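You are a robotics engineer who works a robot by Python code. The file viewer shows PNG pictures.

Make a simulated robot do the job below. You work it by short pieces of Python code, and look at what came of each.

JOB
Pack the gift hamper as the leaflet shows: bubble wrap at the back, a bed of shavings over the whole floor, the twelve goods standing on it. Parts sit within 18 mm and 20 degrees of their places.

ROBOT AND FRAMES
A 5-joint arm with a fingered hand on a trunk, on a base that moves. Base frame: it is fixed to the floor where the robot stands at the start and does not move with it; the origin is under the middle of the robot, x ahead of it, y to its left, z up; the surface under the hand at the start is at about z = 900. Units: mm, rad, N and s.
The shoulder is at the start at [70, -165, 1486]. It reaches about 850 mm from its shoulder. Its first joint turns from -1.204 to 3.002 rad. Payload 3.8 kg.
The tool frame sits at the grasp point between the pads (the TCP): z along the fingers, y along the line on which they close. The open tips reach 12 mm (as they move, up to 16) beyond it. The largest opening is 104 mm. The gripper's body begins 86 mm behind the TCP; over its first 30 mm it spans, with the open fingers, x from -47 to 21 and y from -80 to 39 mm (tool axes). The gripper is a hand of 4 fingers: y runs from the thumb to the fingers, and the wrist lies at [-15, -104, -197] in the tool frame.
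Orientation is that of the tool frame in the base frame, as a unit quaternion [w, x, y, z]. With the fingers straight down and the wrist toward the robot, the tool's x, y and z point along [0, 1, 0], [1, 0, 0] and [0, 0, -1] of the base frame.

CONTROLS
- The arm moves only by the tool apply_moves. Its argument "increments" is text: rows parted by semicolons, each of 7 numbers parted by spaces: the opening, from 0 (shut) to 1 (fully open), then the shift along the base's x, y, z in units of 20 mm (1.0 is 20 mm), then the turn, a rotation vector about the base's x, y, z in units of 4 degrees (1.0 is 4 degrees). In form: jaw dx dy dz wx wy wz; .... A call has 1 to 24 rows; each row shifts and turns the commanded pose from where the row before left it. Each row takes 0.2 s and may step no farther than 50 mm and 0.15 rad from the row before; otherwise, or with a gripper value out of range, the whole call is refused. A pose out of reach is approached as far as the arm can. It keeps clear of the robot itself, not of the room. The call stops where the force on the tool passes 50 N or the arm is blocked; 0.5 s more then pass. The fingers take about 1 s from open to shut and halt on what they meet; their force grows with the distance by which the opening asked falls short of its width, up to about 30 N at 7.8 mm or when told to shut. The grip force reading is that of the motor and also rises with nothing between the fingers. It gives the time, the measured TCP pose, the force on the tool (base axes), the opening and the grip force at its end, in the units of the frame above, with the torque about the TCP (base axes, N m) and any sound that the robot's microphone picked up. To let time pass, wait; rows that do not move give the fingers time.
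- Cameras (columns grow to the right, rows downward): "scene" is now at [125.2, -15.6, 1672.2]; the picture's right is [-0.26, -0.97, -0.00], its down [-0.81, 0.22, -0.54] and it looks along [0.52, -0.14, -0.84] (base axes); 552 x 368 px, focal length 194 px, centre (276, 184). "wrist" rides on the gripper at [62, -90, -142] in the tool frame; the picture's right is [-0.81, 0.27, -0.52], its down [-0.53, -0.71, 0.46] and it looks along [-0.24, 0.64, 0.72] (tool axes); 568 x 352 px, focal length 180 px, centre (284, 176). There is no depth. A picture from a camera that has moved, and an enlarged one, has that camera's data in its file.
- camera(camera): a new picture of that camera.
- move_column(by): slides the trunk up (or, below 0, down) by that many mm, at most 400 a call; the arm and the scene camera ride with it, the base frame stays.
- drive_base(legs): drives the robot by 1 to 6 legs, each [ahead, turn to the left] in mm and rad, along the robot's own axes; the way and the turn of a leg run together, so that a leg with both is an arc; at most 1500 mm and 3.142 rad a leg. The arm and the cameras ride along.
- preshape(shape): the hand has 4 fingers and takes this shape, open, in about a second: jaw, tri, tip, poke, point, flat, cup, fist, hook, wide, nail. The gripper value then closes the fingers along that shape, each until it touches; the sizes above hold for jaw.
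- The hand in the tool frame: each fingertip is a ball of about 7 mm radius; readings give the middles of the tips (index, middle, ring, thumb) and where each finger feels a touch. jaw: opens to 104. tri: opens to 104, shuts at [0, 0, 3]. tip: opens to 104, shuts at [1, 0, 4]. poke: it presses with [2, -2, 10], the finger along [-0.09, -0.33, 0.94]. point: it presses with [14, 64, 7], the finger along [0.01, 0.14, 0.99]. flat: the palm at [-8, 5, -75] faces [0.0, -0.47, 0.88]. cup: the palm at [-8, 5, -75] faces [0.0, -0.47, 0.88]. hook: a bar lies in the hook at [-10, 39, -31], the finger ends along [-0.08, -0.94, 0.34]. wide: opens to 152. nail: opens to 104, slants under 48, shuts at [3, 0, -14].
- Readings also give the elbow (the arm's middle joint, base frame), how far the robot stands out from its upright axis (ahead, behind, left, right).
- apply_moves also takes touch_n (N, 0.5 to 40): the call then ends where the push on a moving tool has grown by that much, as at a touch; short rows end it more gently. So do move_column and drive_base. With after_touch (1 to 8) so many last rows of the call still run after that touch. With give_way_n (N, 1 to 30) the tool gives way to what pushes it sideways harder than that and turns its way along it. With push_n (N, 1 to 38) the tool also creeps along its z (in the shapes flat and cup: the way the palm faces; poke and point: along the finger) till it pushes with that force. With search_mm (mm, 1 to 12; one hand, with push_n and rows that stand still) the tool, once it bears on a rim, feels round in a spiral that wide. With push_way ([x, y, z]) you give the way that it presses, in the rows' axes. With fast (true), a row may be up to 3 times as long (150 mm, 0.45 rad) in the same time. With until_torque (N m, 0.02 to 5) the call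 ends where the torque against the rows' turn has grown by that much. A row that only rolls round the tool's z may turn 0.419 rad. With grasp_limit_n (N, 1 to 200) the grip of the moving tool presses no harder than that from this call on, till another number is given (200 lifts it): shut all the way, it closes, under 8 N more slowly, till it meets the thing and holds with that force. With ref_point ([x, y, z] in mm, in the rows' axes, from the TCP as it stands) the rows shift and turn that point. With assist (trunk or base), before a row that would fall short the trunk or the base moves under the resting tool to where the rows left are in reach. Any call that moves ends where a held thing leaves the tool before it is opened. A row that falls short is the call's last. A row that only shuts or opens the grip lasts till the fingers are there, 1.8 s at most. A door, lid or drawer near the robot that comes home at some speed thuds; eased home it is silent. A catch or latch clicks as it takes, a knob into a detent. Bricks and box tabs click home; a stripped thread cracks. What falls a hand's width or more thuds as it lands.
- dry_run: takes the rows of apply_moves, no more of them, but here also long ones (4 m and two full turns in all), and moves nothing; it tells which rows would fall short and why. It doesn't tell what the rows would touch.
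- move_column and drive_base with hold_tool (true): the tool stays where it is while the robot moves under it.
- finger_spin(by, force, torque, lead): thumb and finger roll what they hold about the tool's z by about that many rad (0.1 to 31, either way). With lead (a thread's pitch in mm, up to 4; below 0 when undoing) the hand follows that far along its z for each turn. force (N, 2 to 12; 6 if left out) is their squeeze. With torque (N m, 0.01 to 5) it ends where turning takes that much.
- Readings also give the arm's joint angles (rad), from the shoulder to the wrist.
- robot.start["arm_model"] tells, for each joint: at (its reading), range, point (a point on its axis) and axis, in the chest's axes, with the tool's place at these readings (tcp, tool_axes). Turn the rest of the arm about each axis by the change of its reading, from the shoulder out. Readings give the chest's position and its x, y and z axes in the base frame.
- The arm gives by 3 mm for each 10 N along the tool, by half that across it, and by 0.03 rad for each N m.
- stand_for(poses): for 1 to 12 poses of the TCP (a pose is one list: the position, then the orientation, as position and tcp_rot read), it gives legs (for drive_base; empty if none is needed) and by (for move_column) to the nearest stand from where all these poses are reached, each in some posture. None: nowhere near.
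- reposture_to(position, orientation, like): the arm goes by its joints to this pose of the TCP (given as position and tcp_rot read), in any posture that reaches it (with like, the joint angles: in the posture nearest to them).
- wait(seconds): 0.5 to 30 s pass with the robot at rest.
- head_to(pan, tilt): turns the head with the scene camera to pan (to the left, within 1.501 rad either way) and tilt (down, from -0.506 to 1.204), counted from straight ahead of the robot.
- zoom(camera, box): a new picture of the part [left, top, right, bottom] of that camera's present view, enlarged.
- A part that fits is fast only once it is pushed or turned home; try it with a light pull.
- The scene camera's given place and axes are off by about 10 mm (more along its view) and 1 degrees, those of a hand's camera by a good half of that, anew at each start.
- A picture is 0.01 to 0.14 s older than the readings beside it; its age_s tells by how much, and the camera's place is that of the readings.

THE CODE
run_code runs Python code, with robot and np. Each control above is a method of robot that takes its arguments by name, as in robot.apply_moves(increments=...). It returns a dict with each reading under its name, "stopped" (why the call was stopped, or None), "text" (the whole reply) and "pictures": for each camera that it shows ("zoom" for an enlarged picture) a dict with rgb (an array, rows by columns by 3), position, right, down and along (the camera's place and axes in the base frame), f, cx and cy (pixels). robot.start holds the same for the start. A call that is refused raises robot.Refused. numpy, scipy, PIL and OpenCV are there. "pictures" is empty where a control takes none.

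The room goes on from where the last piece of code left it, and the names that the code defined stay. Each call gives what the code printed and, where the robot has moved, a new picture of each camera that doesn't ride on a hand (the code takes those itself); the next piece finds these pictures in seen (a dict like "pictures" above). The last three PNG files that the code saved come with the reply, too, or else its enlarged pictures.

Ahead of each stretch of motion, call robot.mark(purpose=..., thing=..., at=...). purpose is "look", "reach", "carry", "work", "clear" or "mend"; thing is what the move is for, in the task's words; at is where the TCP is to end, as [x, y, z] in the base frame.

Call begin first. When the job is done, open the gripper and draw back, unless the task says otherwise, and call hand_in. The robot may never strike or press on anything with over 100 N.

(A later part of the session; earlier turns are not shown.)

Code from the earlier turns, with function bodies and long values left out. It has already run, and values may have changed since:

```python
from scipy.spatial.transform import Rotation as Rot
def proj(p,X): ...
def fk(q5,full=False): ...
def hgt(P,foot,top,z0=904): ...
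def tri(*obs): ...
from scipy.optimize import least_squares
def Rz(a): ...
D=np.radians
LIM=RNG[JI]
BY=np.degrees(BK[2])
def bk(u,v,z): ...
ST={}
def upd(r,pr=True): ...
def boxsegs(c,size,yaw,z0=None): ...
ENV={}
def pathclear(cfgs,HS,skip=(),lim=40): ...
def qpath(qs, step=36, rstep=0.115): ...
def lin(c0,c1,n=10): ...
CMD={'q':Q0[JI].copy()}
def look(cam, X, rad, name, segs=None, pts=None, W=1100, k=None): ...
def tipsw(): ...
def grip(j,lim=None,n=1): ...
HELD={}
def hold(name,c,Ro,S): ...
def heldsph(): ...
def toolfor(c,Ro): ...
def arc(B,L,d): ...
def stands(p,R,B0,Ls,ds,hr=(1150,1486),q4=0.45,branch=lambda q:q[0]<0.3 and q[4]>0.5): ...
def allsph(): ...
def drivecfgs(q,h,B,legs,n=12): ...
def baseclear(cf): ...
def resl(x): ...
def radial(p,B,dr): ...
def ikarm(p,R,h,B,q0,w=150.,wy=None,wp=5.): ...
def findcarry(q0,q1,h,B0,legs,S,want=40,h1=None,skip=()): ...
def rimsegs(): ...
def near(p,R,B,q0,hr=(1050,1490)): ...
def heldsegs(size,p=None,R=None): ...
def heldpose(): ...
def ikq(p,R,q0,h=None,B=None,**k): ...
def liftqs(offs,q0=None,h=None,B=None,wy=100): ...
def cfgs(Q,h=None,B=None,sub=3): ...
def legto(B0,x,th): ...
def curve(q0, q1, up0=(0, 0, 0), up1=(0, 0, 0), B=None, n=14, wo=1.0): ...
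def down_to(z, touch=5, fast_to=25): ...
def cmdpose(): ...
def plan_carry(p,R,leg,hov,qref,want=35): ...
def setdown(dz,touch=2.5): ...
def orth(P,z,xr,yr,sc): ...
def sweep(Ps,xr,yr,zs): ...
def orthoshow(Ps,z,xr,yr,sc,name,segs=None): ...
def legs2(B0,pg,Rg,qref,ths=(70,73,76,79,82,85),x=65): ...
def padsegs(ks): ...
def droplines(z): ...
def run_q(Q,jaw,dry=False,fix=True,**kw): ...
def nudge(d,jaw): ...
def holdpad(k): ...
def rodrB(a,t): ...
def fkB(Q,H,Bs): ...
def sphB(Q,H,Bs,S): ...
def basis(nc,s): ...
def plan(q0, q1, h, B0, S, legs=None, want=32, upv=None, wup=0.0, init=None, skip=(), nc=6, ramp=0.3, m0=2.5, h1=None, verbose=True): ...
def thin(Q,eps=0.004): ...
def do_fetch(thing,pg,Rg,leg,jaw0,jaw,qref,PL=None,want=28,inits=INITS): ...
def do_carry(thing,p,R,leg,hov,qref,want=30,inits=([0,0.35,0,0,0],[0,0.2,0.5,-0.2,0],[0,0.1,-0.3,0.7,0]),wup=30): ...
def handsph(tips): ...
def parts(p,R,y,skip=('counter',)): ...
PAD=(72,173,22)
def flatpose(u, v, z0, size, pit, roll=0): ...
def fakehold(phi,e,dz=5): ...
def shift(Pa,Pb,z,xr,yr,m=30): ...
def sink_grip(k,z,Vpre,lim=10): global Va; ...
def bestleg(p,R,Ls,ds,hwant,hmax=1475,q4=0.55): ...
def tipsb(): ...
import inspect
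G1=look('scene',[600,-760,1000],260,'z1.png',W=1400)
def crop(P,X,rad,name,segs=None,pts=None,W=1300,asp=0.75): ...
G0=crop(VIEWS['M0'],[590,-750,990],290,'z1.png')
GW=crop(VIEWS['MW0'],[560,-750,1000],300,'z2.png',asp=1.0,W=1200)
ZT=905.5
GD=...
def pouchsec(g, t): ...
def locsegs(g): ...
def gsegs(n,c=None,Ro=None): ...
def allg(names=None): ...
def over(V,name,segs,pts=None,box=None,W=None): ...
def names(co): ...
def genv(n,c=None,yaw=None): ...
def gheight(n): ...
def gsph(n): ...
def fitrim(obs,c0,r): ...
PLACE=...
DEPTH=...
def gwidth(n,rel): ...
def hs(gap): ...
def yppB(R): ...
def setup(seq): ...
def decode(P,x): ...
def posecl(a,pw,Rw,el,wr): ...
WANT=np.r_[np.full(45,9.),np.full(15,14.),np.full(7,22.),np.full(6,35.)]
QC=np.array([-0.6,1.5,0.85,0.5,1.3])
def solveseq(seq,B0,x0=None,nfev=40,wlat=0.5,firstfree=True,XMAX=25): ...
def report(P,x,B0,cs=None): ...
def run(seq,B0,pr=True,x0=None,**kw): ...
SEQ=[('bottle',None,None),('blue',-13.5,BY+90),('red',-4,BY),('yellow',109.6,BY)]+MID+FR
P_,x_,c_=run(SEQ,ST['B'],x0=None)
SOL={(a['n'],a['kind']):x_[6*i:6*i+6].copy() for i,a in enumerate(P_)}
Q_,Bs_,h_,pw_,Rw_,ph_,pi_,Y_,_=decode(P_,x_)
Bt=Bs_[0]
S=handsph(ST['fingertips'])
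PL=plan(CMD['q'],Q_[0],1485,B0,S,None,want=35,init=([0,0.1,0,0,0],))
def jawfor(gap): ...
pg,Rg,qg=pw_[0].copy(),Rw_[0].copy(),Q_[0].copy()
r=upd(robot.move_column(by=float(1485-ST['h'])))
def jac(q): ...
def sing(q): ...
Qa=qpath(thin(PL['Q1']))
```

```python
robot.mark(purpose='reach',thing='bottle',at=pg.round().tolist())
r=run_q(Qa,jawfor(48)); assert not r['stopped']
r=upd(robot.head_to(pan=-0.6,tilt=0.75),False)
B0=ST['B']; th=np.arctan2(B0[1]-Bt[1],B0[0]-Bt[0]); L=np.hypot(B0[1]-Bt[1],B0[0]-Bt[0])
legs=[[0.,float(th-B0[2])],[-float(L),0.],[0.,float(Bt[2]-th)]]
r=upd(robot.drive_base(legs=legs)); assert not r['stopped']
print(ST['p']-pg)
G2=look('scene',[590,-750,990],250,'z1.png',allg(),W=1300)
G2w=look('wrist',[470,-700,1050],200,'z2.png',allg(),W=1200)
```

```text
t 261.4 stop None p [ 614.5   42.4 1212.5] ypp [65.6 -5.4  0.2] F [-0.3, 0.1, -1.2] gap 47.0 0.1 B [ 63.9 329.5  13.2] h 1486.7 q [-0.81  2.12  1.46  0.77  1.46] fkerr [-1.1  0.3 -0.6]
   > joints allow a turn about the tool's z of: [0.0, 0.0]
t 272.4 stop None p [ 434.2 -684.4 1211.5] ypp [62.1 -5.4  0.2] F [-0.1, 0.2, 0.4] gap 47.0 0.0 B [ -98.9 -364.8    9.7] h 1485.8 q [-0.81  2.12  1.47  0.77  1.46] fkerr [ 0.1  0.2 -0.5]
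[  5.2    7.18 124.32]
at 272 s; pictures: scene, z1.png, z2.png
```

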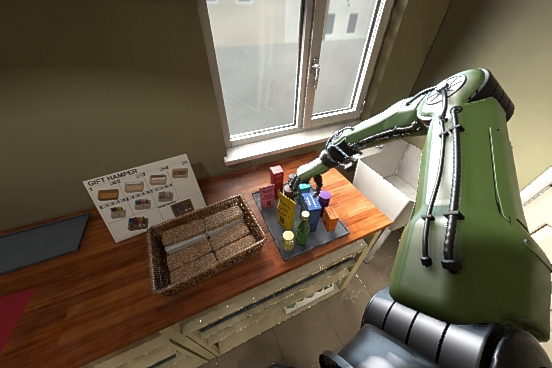

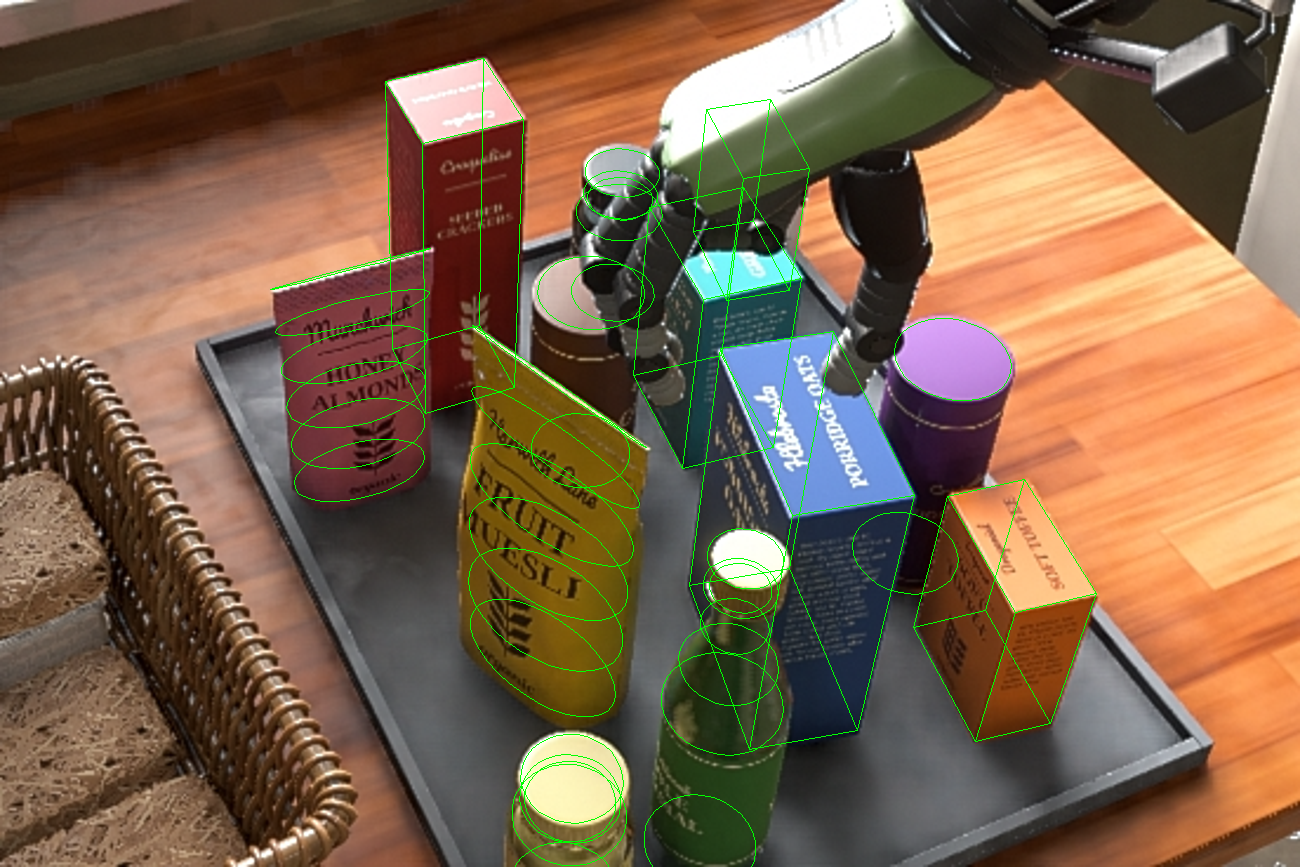

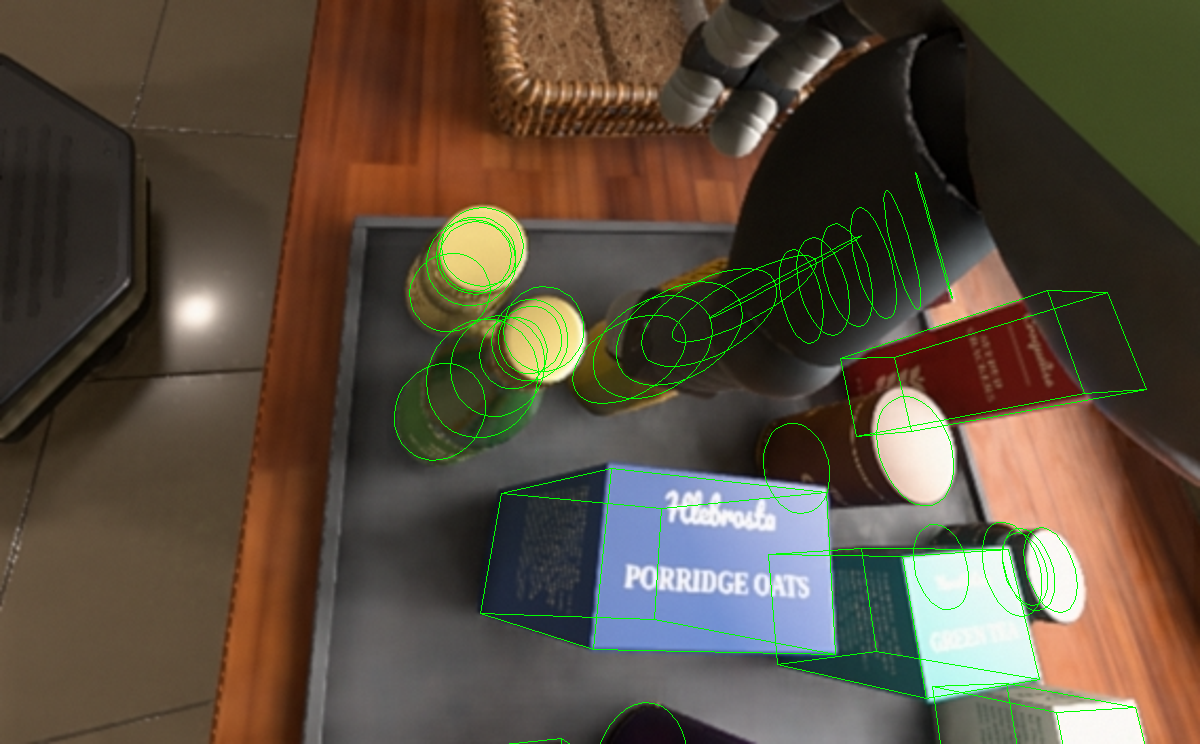

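```python
Va=look('wrist',[440,-700,1070],75,'z1.png',gsegs('bottle')+gsegs('blue'),W=1200)
Vb=look('scene',[435,-700,1050],75,'z2.png',None,W=1200)
Vc=look('wrist',[700,-800,1010],110,'z3.png',allg(['brown','black','teal','white']),W=1200)
```

```text
at 272 s; pictures: z1.png, z2.png, z3.png
```

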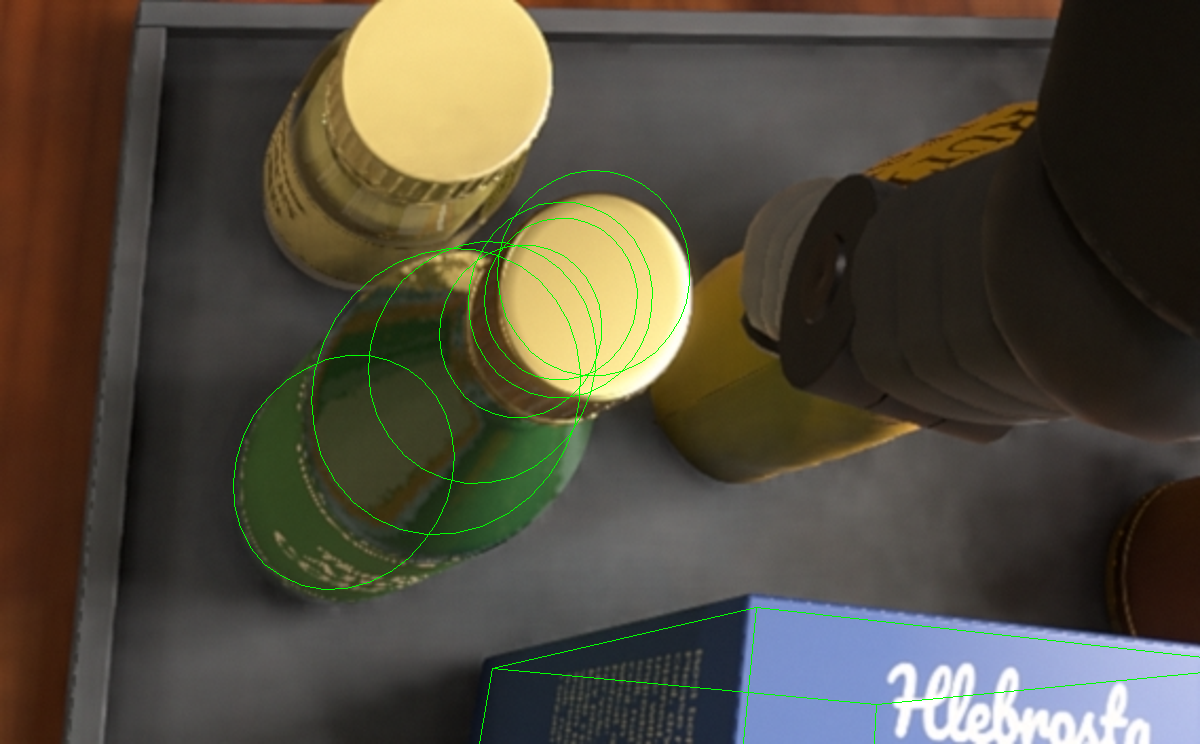

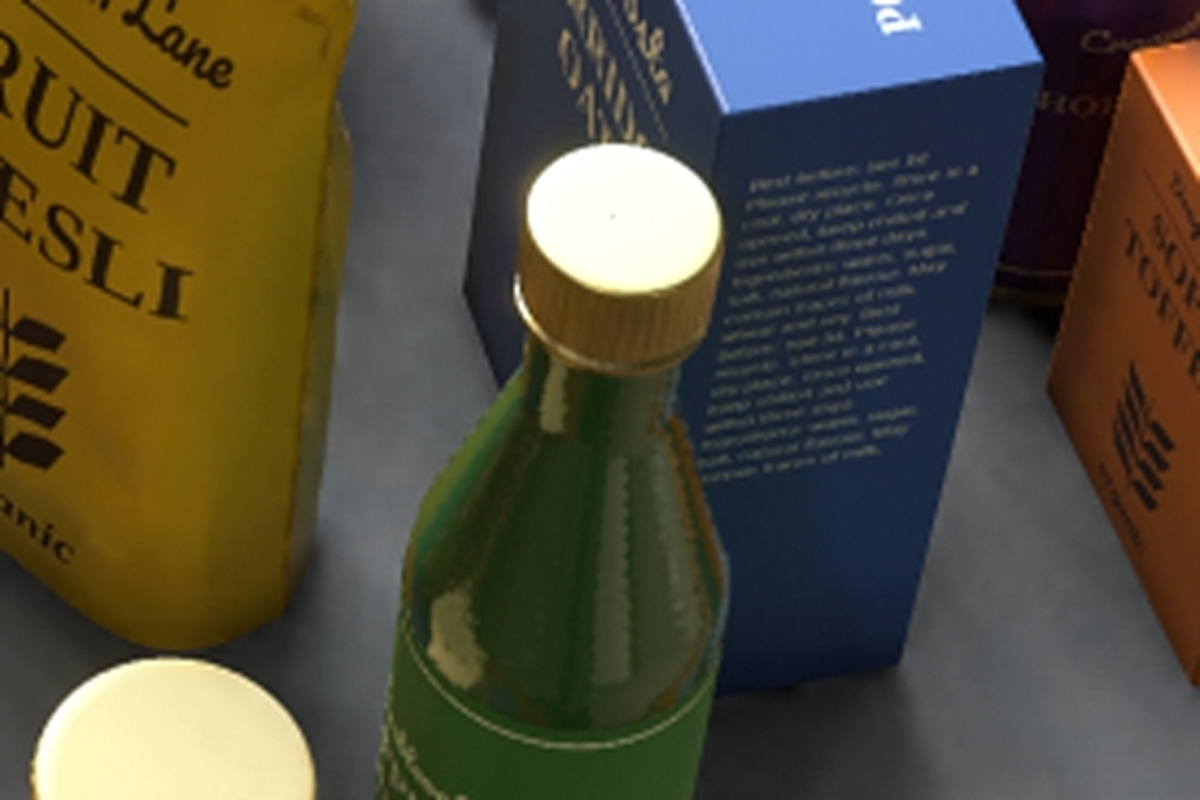

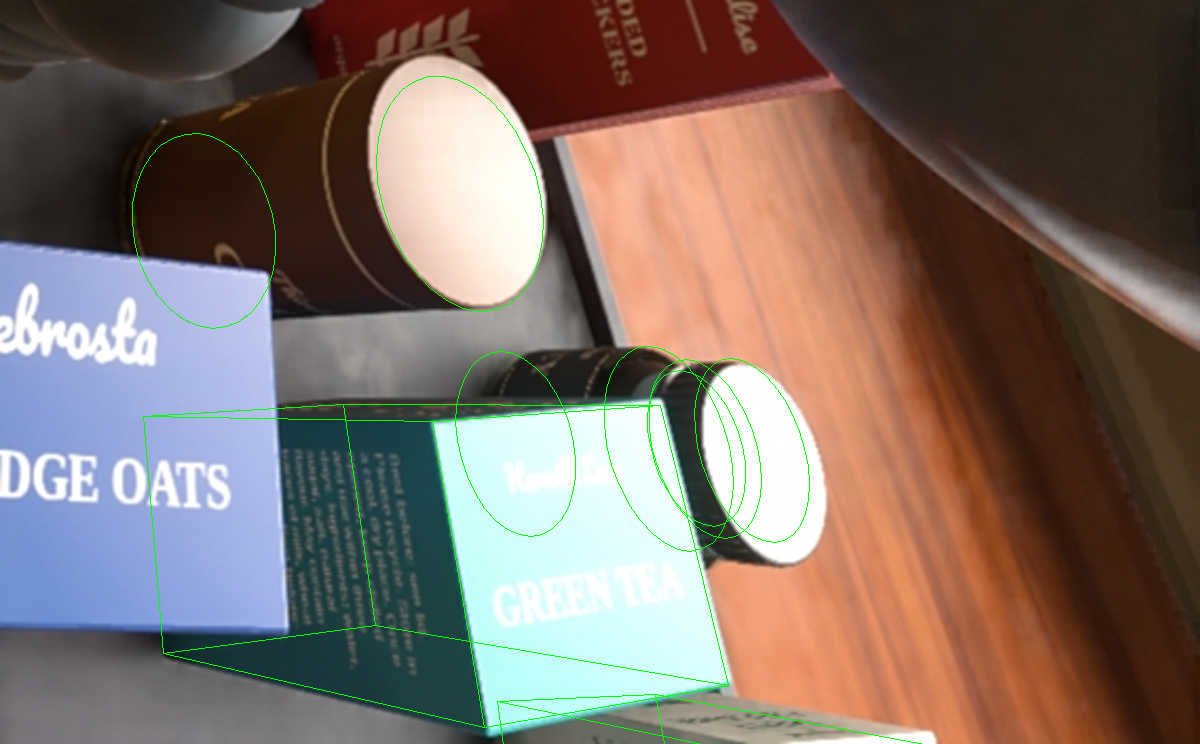

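```python
def fitrim2(obs,c0):
    th=np.linspace(0,2*np.pi,1441)
    def res(c):
        C=np.c_[c[0]+c[3]*np.cos(th),c[1]+c[3]*np.sin(th),np.full(len(th),c[2])]; o=[]
        for P,uvs in obs:
            U=proj(P,C); sc=np.linalg.norm(c[:3]-P['position'])/P['f']
            o+=[np.linalg.norm(U-uv,axis=1).min()*sc for uv in uvs]
        return o
    s=least_squares(res,c0,diff_step=1e-3); return s.x.round(1),np.round(s.fun,1)
print('cap',tri((Va,(596,297)),(Vb,(624,218))),tri((Va,(596,297)),(Vb,(624,218)),(G0,(933,611)),(G1,(1079,419))))
print('yjar',tri((Va,(447,82)),(G2,(573,775)),(G0,(623,797)),(GW,(306,795))))
print('black',fitrim2([(G0,[(580,194),(610,199),(630,214),(635,232),(620,249),(590,250),(565,238),(552,222)]),(Vc,[(703,420),(735,363),(790,395),(826,500),(780,565),(725,510)])],[764,-833,993,21]))
print('brown',fitrim2([(G0,[(549,330),(580,303),(630,309),(668,350),(650,385)]),(Vc,[(370,140),(430,55),(510,100),(546,210),(480,306),(400,245)]),(G1,[(540,385),(590,362),(575,408)])],[660,-753,1022,26.5]))
for k,o in {'blue_mp':[(Va,(750,595)),(Vb,(727,113)),(G0,(922,578))],'blue_mm':[(G2w,(592,649)),(Vb,(1043,62)),(G1,(1097,404)),(GW,(864,928))],'blue_pp':[(Vc,(268,272)),(G2,(720,349)),(G0,(818,408))],'blue_pm':[(Vc,(289,628)),(G2,(832,332)),(G1,(912,323))],
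 'yel_l':[(G2,(473,326)),(G0,(589,354)),(G1,(650,347)),(GW,(666,374))],'yel_r':[(G2,(649,449)),(G0,(792,491)),(G1,(895,388))]}.items():
    print(k,tri(*o))
for uv in [(540,349),(617,376),(675,365),(530,345),(524,375),(668,420),(410,580),(722,620),(590,745)]: print(uv,hgt(Vb,*uv,(428.7,-694)) if False else '',end='')
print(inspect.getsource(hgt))
```

```text
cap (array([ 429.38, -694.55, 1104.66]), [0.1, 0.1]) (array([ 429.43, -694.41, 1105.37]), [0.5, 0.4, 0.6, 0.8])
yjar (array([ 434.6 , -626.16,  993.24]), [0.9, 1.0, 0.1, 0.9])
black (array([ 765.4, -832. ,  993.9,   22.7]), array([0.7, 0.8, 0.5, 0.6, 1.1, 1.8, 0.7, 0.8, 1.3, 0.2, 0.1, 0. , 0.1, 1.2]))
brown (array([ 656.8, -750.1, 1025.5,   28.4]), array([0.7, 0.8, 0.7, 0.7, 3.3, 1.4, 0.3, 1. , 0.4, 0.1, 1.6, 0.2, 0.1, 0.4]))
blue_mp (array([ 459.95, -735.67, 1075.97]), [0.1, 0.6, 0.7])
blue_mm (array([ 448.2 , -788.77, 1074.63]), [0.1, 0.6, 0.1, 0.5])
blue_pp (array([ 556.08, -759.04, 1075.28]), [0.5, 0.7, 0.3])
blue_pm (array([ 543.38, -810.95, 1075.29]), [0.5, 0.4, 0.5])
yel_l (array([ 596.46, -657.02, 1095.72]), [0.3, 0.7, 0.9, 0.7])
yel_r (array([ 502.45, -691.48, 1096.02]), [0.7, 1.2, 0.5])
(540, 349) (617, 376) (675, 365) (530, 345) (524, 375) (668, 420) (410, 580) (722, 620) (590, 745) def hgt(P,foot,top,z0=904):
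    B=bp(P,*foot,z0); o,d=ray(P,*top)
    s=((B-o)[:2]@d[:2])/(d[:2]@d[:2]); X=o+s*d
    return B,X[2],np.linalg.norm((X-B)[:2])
at 272 s; pictures: none, as the robot has not moved
```

```python
GD['bottle'].update(c=[429.4,-694.5],prof=[(0,25),(108,25),(128,22.5),(160,11.5),(180.5,11.5),(180.5,14.5),(199.5,14.5)])
GD['blue'].update(c=[501.9,-773.6],yaw=-103.4,s=[54,98.3,169.8])
GD['black'].update(c=[765.4,-832],prof=[(0,24.5),(62,24.5),(72,20),(74,22.5),(88.5,22.5)])
GD['brown'].update(c=[657,-750.5],prof=[(0,27.5),(119.5,27.5)])
GD['yjar'].update(c=[434.6,-626.2],prof=[(0,24.5),(62,24.5),(72,20),(74,22),(88,22)])
GD['yellow'].update(c=[549.4,-674.2],yaw=-69.9,s=[56,92,190.5])
for n in GD: ENV[n]=genv(n)
DEPTH['bottle']=28
def pickpose(n,R,dx=0):
    g=GD[n]; c=np.r_[g['c'],ZT+gheight(n)-DEPTH[n]]; p=c-3.7*R[:,2]-dx*R[:,0]
    if g['k']=='lathe':
        zs,rs=np.array(g['prof']).T; r=np.interp(gheight(n)-DEPTH[n],zs,rs)+7; p=p-R[:,1]*(r-np.sqrt(r*r-72))/2
    return p
def trim(p,R,jaw,qref=None,S=None,minclear=3):
    # small arm move at this height so that a straight column move ends at p,R
    q2,h2=near(p,R,ST['B'],CMD['q'] if qref is None else qref)
    print('   trim dq',(q2-CMD['q']).round(3),'h',round(h2,1))
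    assert np.abs(q2-CMD['q']).max()<0.2
    r=run_q(qpath([CMD['q'],q2]),jaw); assert not r['stopped']
    print('   off',(ST['p']-p).round(1)); return h2
def holdg(n):
    g=GD[n]; hold(n,np.r_[g['c'],ZT],Rz(D(g['yaw'])),gsph(n)); ENV.pop(n,None)
def hsegs(): return gsegs(HELD['name'],ST['p']+ST['R']@HELD['c'],ST['R']@HELD['R'])
pg=pickpose('bottle',Rg)
h2=trim(pg,Rg,jawfor(48))
print(pathclear(lin((CMD['q'],ST['h'],ST['B']),(CMD['q'],h2,ST['B'])),handsph(ST['fingertips']),lim=30))
r=upd(robot.move_column(by=float(pg[2]-ST['p'][2]))); print(ST['p']-pg)
Va=look('wrist',ST['p'],80,'z1.png',gsegs('bottle'),tipsw())
Vb=look('scene',ST['p']-[0,0,30],110,'z2.png',gsegs('bottle'),tipsw())
```

```text
trim dq [-0.02 -0.03 -0.02  0.01 -0.03] h 1365.3
t 273.2 stop None p [ 428.4 -695.1 1201.5] ypp [62.1 -5.4  0.2] F [-0.2, -0.5, -0.1] gap 47.0 0.1 B [-100.1 -366.7    9.7] h 1486.4 q [-0.83  2.1   1.45  0.78  1.43] fkerr [-0.4  1.3 -0.9]
   > joints allow a turn about the tool's z of: [0.0, 0.0]
   off [ -0.8   0.5 120.8]
{'bottle': (8.4, 'sph10', '8/10'), 'yellow': (28.6, 'sph26', '10/10')}
t 275.1 stop None p [ 429.1 -694.9 1082.1] ypp [62.  -5.3  0.1] F [-1.0, 0.2, -0.6] gap 47.0 0.0 B [-100.1 -363.7    9.7] h 1368.0 q [-0.83  2.1   1.45  0.77  1.43] fkerr [ 1.  -1.3 -0.4]
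[-0.11  0.69  1.42]
at 275 s; pictures: scene, z1.png, z2.png
```

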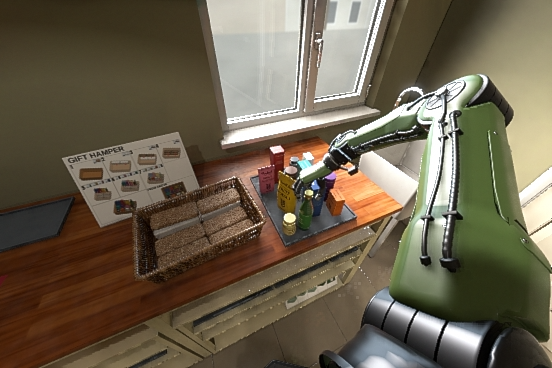

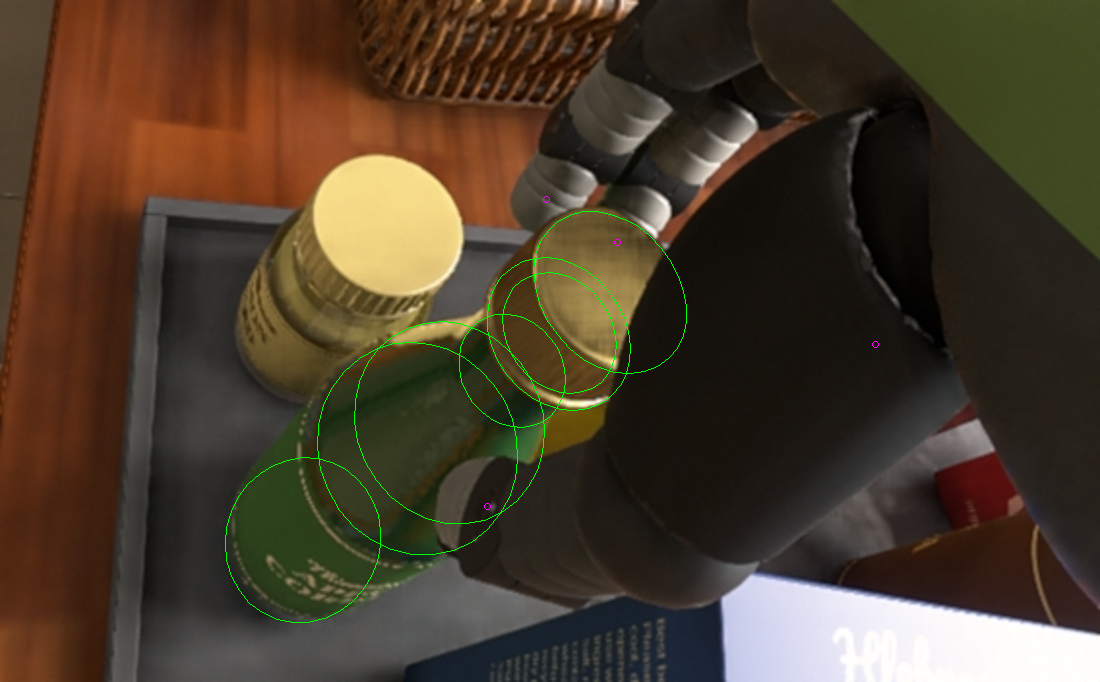

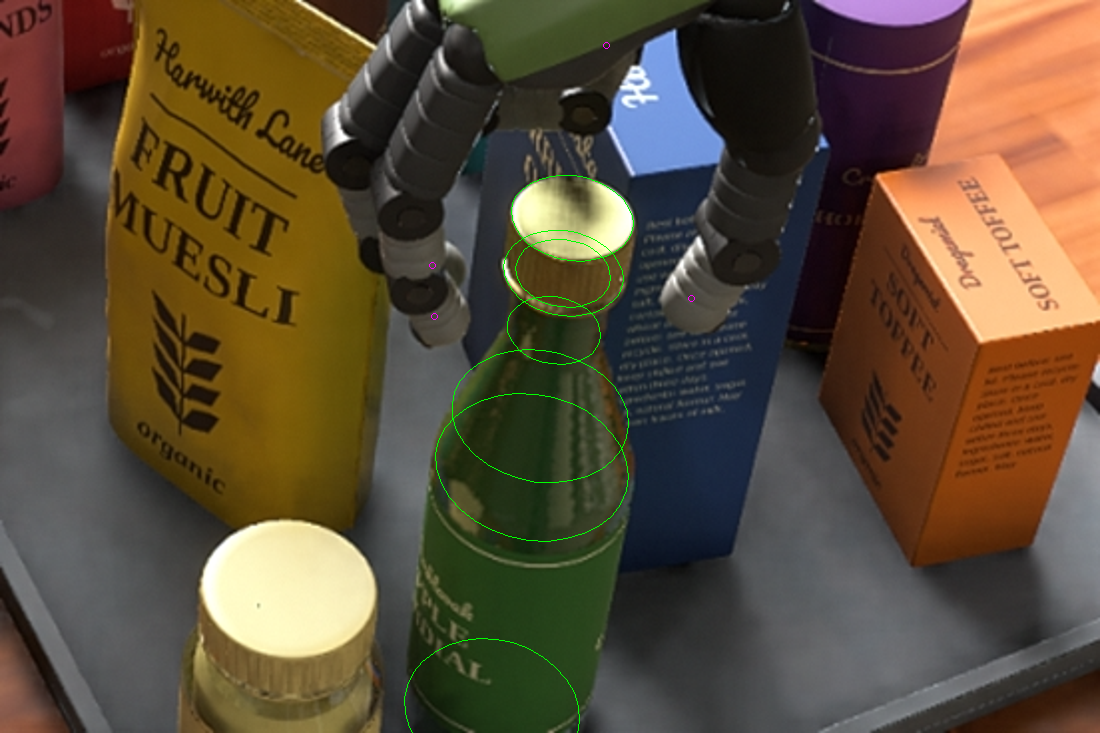

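```python
r=grip(0,14,2); holdg('bottle')
Va=look('wrist',ST['p'],80,'z1.png',hsegs(),tipsw())
Vb=look('scene',ST['p']-[0,0,70],130,'z2.png',hsegs(),tipsw())
```

```text
t 277.0 stop None p [ 428.5 -695.2 1081. ] ypp [62.  -5.3  0.1] F [0.5, 0.6, 1.1] gap 17.7 10.3 B [ -99.7 -364.     9.7] h 1367.9 q [-0.83  2.1   1.45  0.77  1.43] fkerr [ 0.1 -1.5 -1.2]
   > mean force: [-0.1, 0.08, 0.07]
   > touch: [[6.5, 11.4, 4.0], [-6.6, 10.8, 4.7], -, [-0.5, -10.9, 3.0]]
   > joints allow a turn about the tool's z of: [0.0, 0.0]
   tips [[8.6, 14.8, 4.9], [-8.1, 16.5, 3.7], [-25.4, -6.7, -59.0], [0.4, -17.1, 3.5]]
at 277 s; pictures: scene, z1.png, z2.png
```

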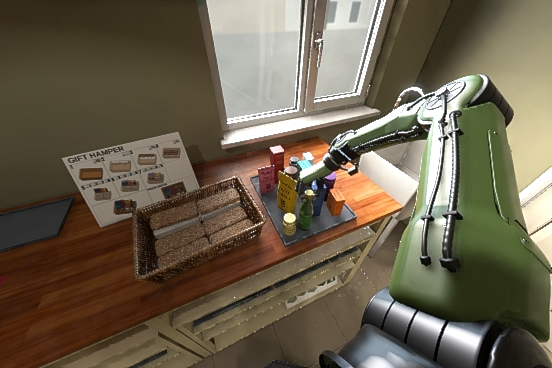

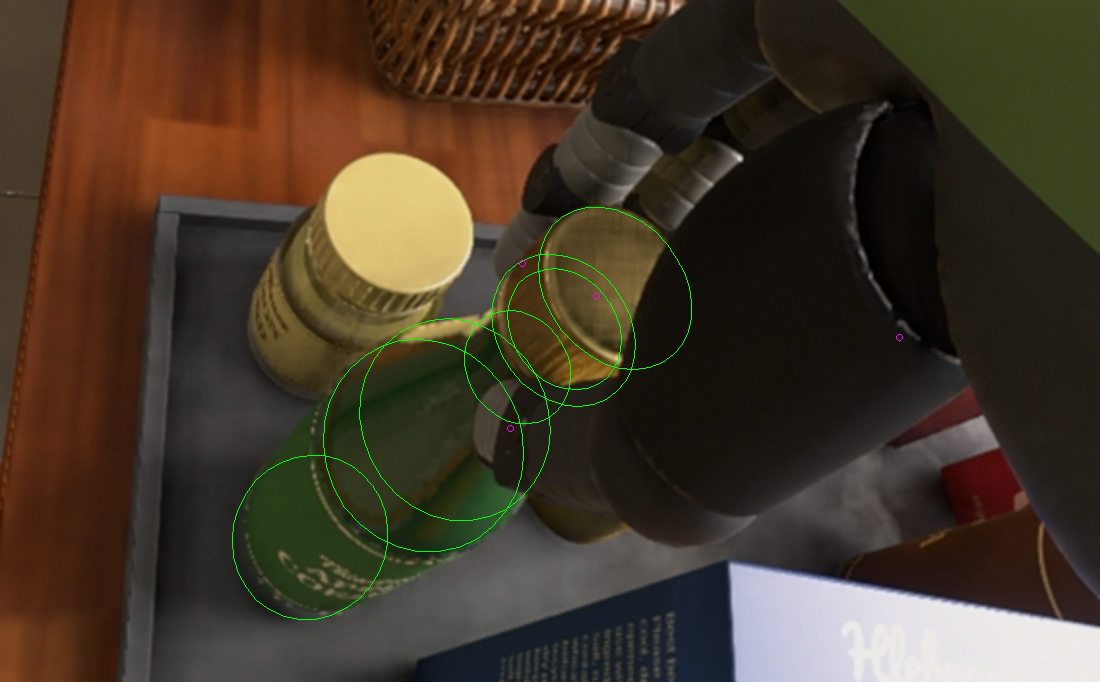

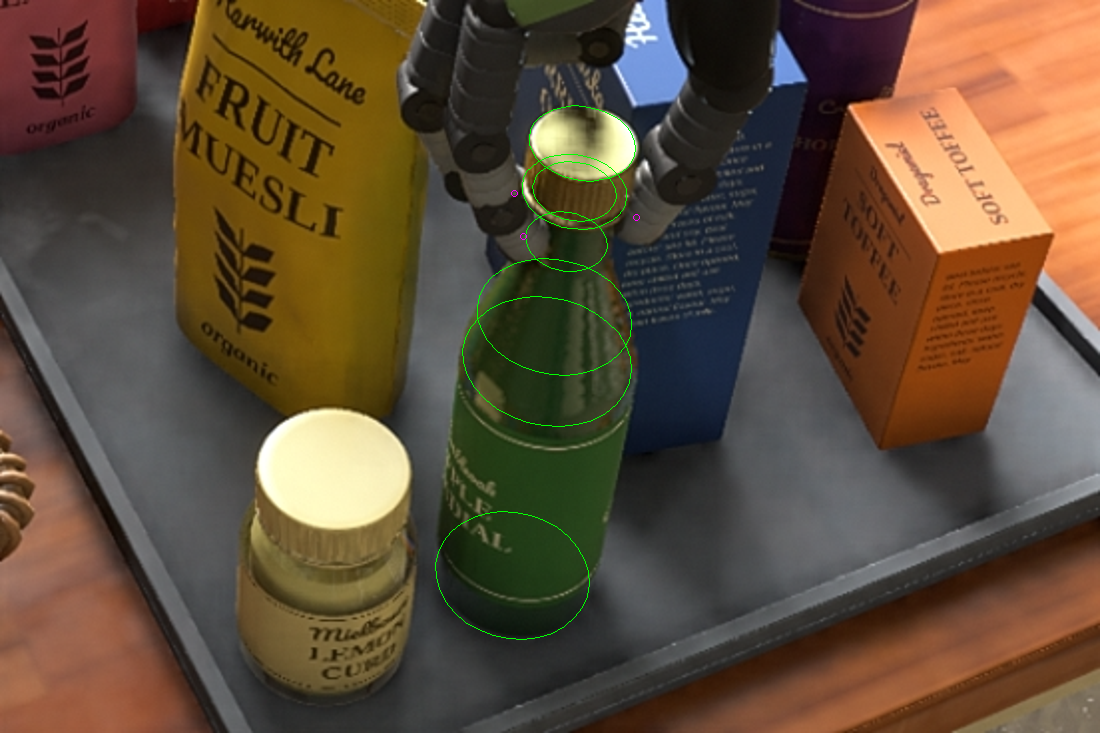

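```python
HMAXD={}
def solveP(P,x0,B0,q0,fixed=None,wlat=0.5,nfev=40,XMAX=25):
    n=len(P); cache={}
    def res(x):
        Q,B,h,pw,Rw,ph,pi,Y,pts=decode(P,x); r=[]; Bp=np.vstack([B0,B[:-1]]); Qp=np.vstack([q0,Q[:-1]])
        dd=B-Bp; m=(B[:,2]+Bp[:,2])/2; L=dd[:,0]*np.cos(m)+dd[:,1]*np.sin(m); lat=-dd[:,0]*np.sin(m)+dd[:,1]*np.cos(m)
        for i,a in enumerate(P):
            key=(i,x[6*i:6*i+6].tobytes())
            if key not in cache:
                d,do=posecl(a,pw[i],Rw[i],pts[2][i],pts[3][i])
                cache[key]=[np.linalg.norm(np.maximum(0,WANT-d.min(0)))/2.5,np.linalg.norm(np.maximum(0,4-do))/2]
            ref=(ph[i],pi[i]) if a['kind']=='pick' else (fixed if i==0 else (ph[i-1],pi[i-1]))
            hm=1486-HMAXD.get((a['n'],a['kind']),125 if a['kind']=='pick' else 70)
            ex=a['extra'](Y[i],ph[i],pi[i]) if 'extra' in a else 0
            r.append(np.r_[cache[key],np.degrees([ph[i]-ref[0],pi[i]-ref[1]])*3,np.degrees(pi[i])/4,np.degrees(ph[i])/22,(Q[i]-QC)*[0.9,0.9,1,0.7,0.5],
              max(0,0.55-Q[i,2])*30,np.linalg.norm(np.maximum(0,np.maximum(LIM[:,0]+.15-Q[i],Q[i]-LIM[:,1]+.15)))*40,max(0,h[i]-hm)/8,max(0,1230-h[i])/15,max(0,B[i,0]-XMAX)/3,max(0,-0.7-B[i,2])*10,
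              lat[i]*wlat,L[i]/130,dd[i,2]/0.8,(Q[i]-Qp[i])*0.9,(0 if a['y'] is None else x[6*i+5])*0.1,ex])
        return np.concatenate(r)
    m=len(res(x0))//n; sp=np.zeros((m*n,6*n),int)
    for i in range(n): sp[m*i:m*i+m,max(0,6*i-6):6*i+6]=1
    s=least_squares(res,x0,jac_sparsity=sp,max_nfev=nfev,x_scale=0.3)
    return s.x,s.cost,(s.fun.reshape(n,m)**2).sum(1)/2
EXTRA={}
def replan(k=5,pr=True,wl=(0.1,0.5)):
    seq=[s for s in SEQ if 'done' not in GD[s[0]]]; fixed=None
    if HELD: ENV[HELD['name']]=genv(HELD['name'])
    P=setup(seq)
    if HELD:
        ENV.pop(HELD['name']); assert seq[0][0]==HELD['name']; P=P[1:]
        Rr=HELD['R'].T; y_,ph_,pi_=yppB(Rr[None]); fixed=(ph_[0],pi_[0])
    P=P[:k]
    for a in P:
        if (a['n'],a['kind']) in EXTRA: a['extra']=EXTRA[(a['n'],a['kind'])]
    x=np.concatenate([SOL[(a['n'],a['kind'])] for a in P])
    for w in wl: x,c,cs=solveP(P,x,ST['B'],CMD['q'],fixed,wlat=w)
    if pr: report(P,x,ST['B'],cs)
    for i,a in enumerate(P): SOL[(a['n'],a['kind'])]=x[6*i:6*i+6].copy()
    Q,B,h,pw,Rw,ph,pi,Y,_=decode(P,x); B0=ST['B']; d=B[0,2]-B0[2]; m=B0[2]+d/2
    L=(B[0,0]-B0[0])*np.cos(m)+(B[0,1]-B0[1])*np.sin(m); L=L/np.sinc(d/2/np.pi)
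    return [[float(L),float(d)]],Q[0],Rw[0],Y[0]
def putpose(n,Y,dz=0):
    # tool pose that stands the held thing upright on its place
    u,v,z=PLACE[n]; yrel=yppB(HELD['R'].T[None])[0][0]; yo=np.degrees(Y-yrel)
    if GD[n]['k']!='lathe': yo=BY+180*np.round((yo-BY)/180)
    return toolfor(bk(u,v,z+dz),Rz(D(yo)))
def route(q1,leg,hc,S,want=30,upv=None,wup=30,force=False,inits=([0,0.0,0,0,0],[0,0.25,0,0,0])):
    # drive as it stands and then the arm, if that is clear; else with an arm move first
    B0=ST['B']; B1=arc(B0,*leg[0]) if leg else B0; q0=CMD['q']
    cd=pathclear(drivecfgs(q0,hc,B0,leg,20),S,lim=60) if leg else {}
    print('   drive as it stands',cd)
    if not force and min([v[0] for v in cd.values()]+[99])>=want-10:
        PL=plan(q0,q1,hc,B1,S,None,want=want,upv=upv,wup=wup,init=inits); PL['Q1']=None
    else: PL=plan(q0,q1,hc,B0,S,leg,want=want,upv=upv,wup=wup,init=inits)
    PL.update(leg=leg,hc=hc,q1=q1,S=S); return PL
def follow(PL,p,R,jaw0,jaw,minclear=6):
    S=PL['S']
    if PL['Q1'] is not None:
        r=run_q(qpath(thin(PL['Q1'])),jaw0); assert not r['stopped']
    if PL['leg']:
        assert baseclear(drivecfgs(CMD['q'],ST['h'],ST['B'],PL['leg']))>15
        r=upd(robot.drive_base(legs=PL['leg'])); assert not r['stopped']
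    return finish(PL,p,R,jaw,minclear)
def finish(PL,p,R,jaw,minclear=6):
    q2,h2=near(p,R,ST['B'],PL['q1']); print('   q2',q2,'h',h2); assert np.abs(q2-PL['q1']).max()<0.25
    Q=PL['Q2']+np.linspace(0,1,len(PL['Q2']))[:,None]*(q2-PL['q1']); Q=qpath(thin(Q))
    c3=pathclear(cfgs(Q),PL['S'],lim=25); print('   arm path',len(Q),c3)
    assert min([v[0] for v in c3.values()]+[99])>minclear
    t=run_q(Q,jaw,dry=True); assert t.startswith('every row'),t
    r=run_q(Q,jaw); assert not r['stopped']; print('   off',(ST['p']-p).round(1),'turn',np.degrees(Rot.from_matrix(ST['R']@R.T).as_rotvec()).round(1))
    return h2
leg,qp,Rp,Yp=replan()
p,R=putpose('bottle',Yp); qp,hp=near(p,R,arc(ST['B'],*leg[0]),qp); print(leg,p,qp,hp)
PL=route(qp,leg,1485,allsph(),upv=HELD['R'][:,2])
print('lift',pathclear(lin((CMD['q'],ST['h'],ST['B']),(CMD['q'],1485,ST['B'])),allsph(),lim=20))
```

```text
bottle put  ypp   50   -5    0 B   -48  -342   36 h 1409 L   57 lat    0 q [-0.83  2.07  1.25  0.56  1.94] basket 10 133 own 12 0.7
blue   pick ypp  -14  -28    0 B   -40  -339    5 h 1361 L    8 lat    0 q [-0.75  1.83  1.49  0.25  2.39] purple 26 29 own 3 1.7
blue   put  ypp   95  -28    0 B    25  -300   57 h 1308 L   76 lat   -0 q [-0.76  2.04  1.08  1.33  1.87] basket 10 105 own 3 2.7
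red    pick ypp   -4  -29    1 B    25  -300   29 h 1273 L    0 lat   -0 q [-0.77  1.77  0.6   0.94  2.52] pink 43 32 own 4 1.7
red    put  ypp    5  -29    1 B    25  -300   36 h 1418 L   -0 lat    0 q [-0.76  2.14  1.97 -0.4   2.86] blue 0 26 own 4 3.8
[[57.12989249775279, 0.4612438801842127]] [ 673.71 -450.74 1146.5 ] [-0.83  2.06  1.26  0.56  1.94] 1411.564081864403
   drive as it stands {'yellow': (16.3, 'sph74', '4/20'), 'blue': (27.6, 'sph76', '0/20'), 'yjar': (28.8, 'sph75', '3/20'), 'basket': (13.1, 'sph75', '12/20')}
   plan cost 440 viol 0.1 qc [-0.78  2.08  1.45  0.73  1.64] of 54 {'yellow': (18.8, 23), 'blue': (25.8, 10)} tilt 3.7966706637562586 zmax 1220.0
   plan cost 881 viol 0.2 qc [-0.8   2.14  1.36  0.98  1.36] of 54 {'yellow': (22.4, 23), 'blue': (24.1, 8)} tilt 4.063506240132551 zmax 1237.0
lift {'counter': (3.0, 'sph75', '0/10'), 'yjar': (17.6, 'sph75', '0/10')}
at 277 s; pictures: none, as the robot has not moved
```

```python
robot.mark(purpose='carry',thing='bottle',at=p.round().tolist())
r=upd(robot.move_column(by=float(1485-ST['h']))); assert not r['stopped'] and r['finger_gap']>12
Vb=look('scene',ST['p']-[0,0,90],140,'z3.png',hsegs(),tipsw())
```

```text
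t 278.9 stop None p [ 429.  -695.8 1196.8] ypp [62.1 -5.5  0.2] F [-0.5, -1.5, -3.7] gap 16.3 13.5 B [ -97.7 -366.     9.7] h 1482.8 q [-0.83  2.1   1.45  0.77  1.43] fkerr [-1.1 -0.1 -0.6]
   > touch: [[5.6, 10.3, 4.3], [-6.7, 11.1, 3.7], -, [-0.3, -10.3, 2.9]]
at 279 s; pictures: scene, z3.png
```

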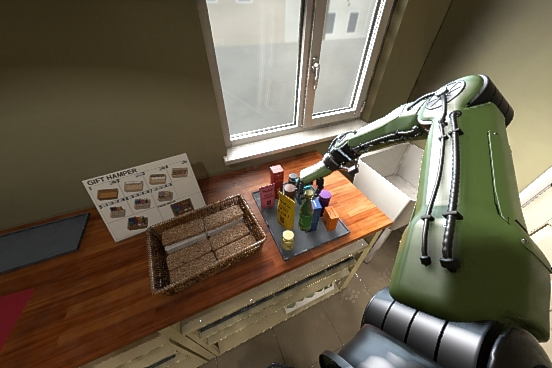

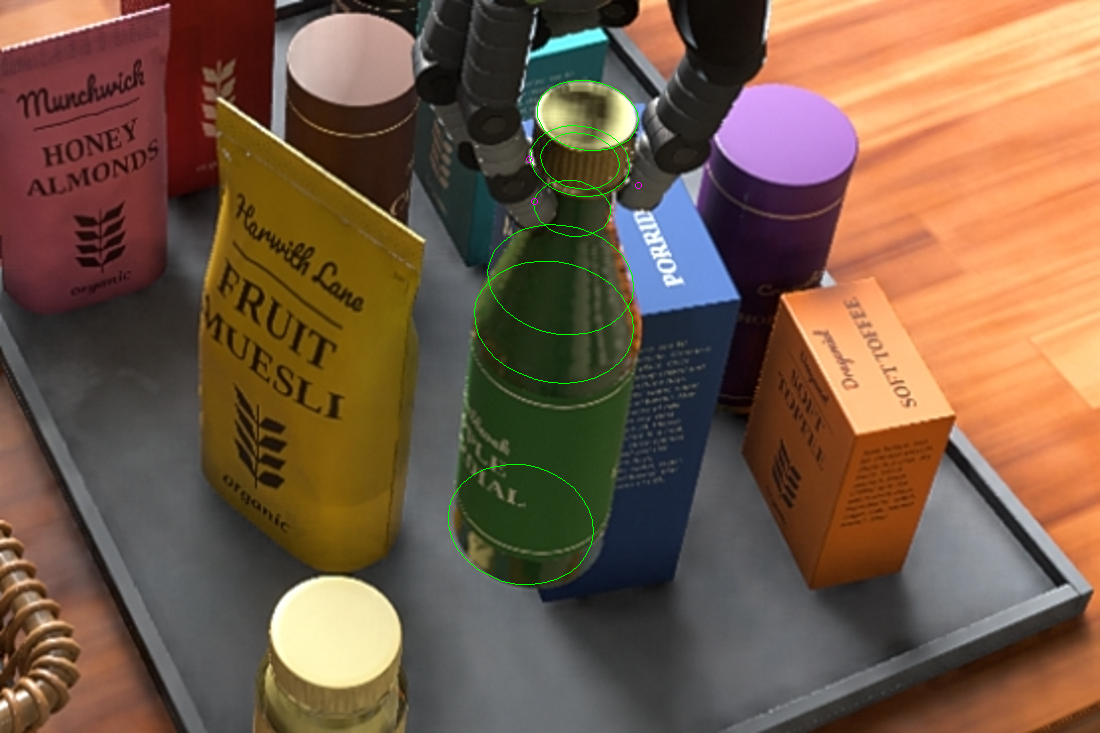

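```python
h2=follow(PL,p,R,0,0)
heldpose()
def tsegs(n): u,v,z=PLACE[n]; return gsegs(n,bk(u,v,z),Rz(D(BY)))[:1] if GD[n]['k']!='box' else gsegs(n,bk(u,v,z),Rz(D(BY)))
def padsegs(ks=('p1','p2')): return [s for k in ks for s in boxsegs(ENV[k][0][1],PAD,BY)]
Va=look('wrist',bk(81,-143,1030),130,'z1.png',hsegs()+tsegs('bottle')+padsegs())
Vb=look('scene',bk(60,-120,1060),200,'z2.png',hsegs()+tsegs('bottle')+padsegs())
```

```text
t 280.1 stop None p [ 445.5 -695.2 1216.6] ypp [50.4 -8.5  0.9] F [-0.4, -0.4, -3.8] gap 16.5 13.5 B [ -98.2 -366.     9.7] h 1486.6 q [-0.78  2.08  1.45  0.72  1.63] fkerr [-0.   0.2 -1.6]
   > touch: [[5.8, 10.3, 4.1], [-7.4, 10.9, 5.1], -, [0.4, -12.7, 3.4]]
   > joints allow a turn about the tool's z of: [0.0, 0.0]
t 282.0 stop None p [ 586.2 -394.5 1217. ] ypp [77.2 -8.6  1.1] F [-0.2, -0.6, -3.5] gap 16.5 14.5 B [ -47.1 -344.6   36.4] h 1486.3 q [-0.78  2.08  1.45  0.72  1.63] fkerr [-0.7 -0.  -1.2]
   > touch: [[6.1, 10.3, 4.6], [-7.0, 11.1, 2.9], -, [-0.1, -11.3, 3.4]]
   q2 [-0.83  2.06  1.26  0.55  1.94] h 1414.0946356296154
   arm path 7 {}
t 283.7 stop None p [ 675.  -452.5 1214.6] ypp [49.9 -4.6 -0.2] F [0.3, 0.2, -4.4] gap 16.3 13.7 B [ -46.  -342.1   36.4] h 1487.8 q [-0.84  2.06  1.26  0.53  1.93] fkerr [-0.3 -0.9 -1.1]
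   > touch: [[6.3, 10.8, 4.0], [-7.1, 11.4, 4.0], -, [-0.2, -12.6, 3.4]]
   > joints allow a turn about the tool's z of: [0.0, 0.0]
   off [ 1.3 -1.8 68.1] turn [-0.7 -0.4  0.2]
   held at u,v,z [  83.2 -147.7 1039.1] yaw,pitch,roll [-16.6  -0.6  -0.6] lowest 1034.1
at 284 s; pictures: scene, z1.png, z2.png
```

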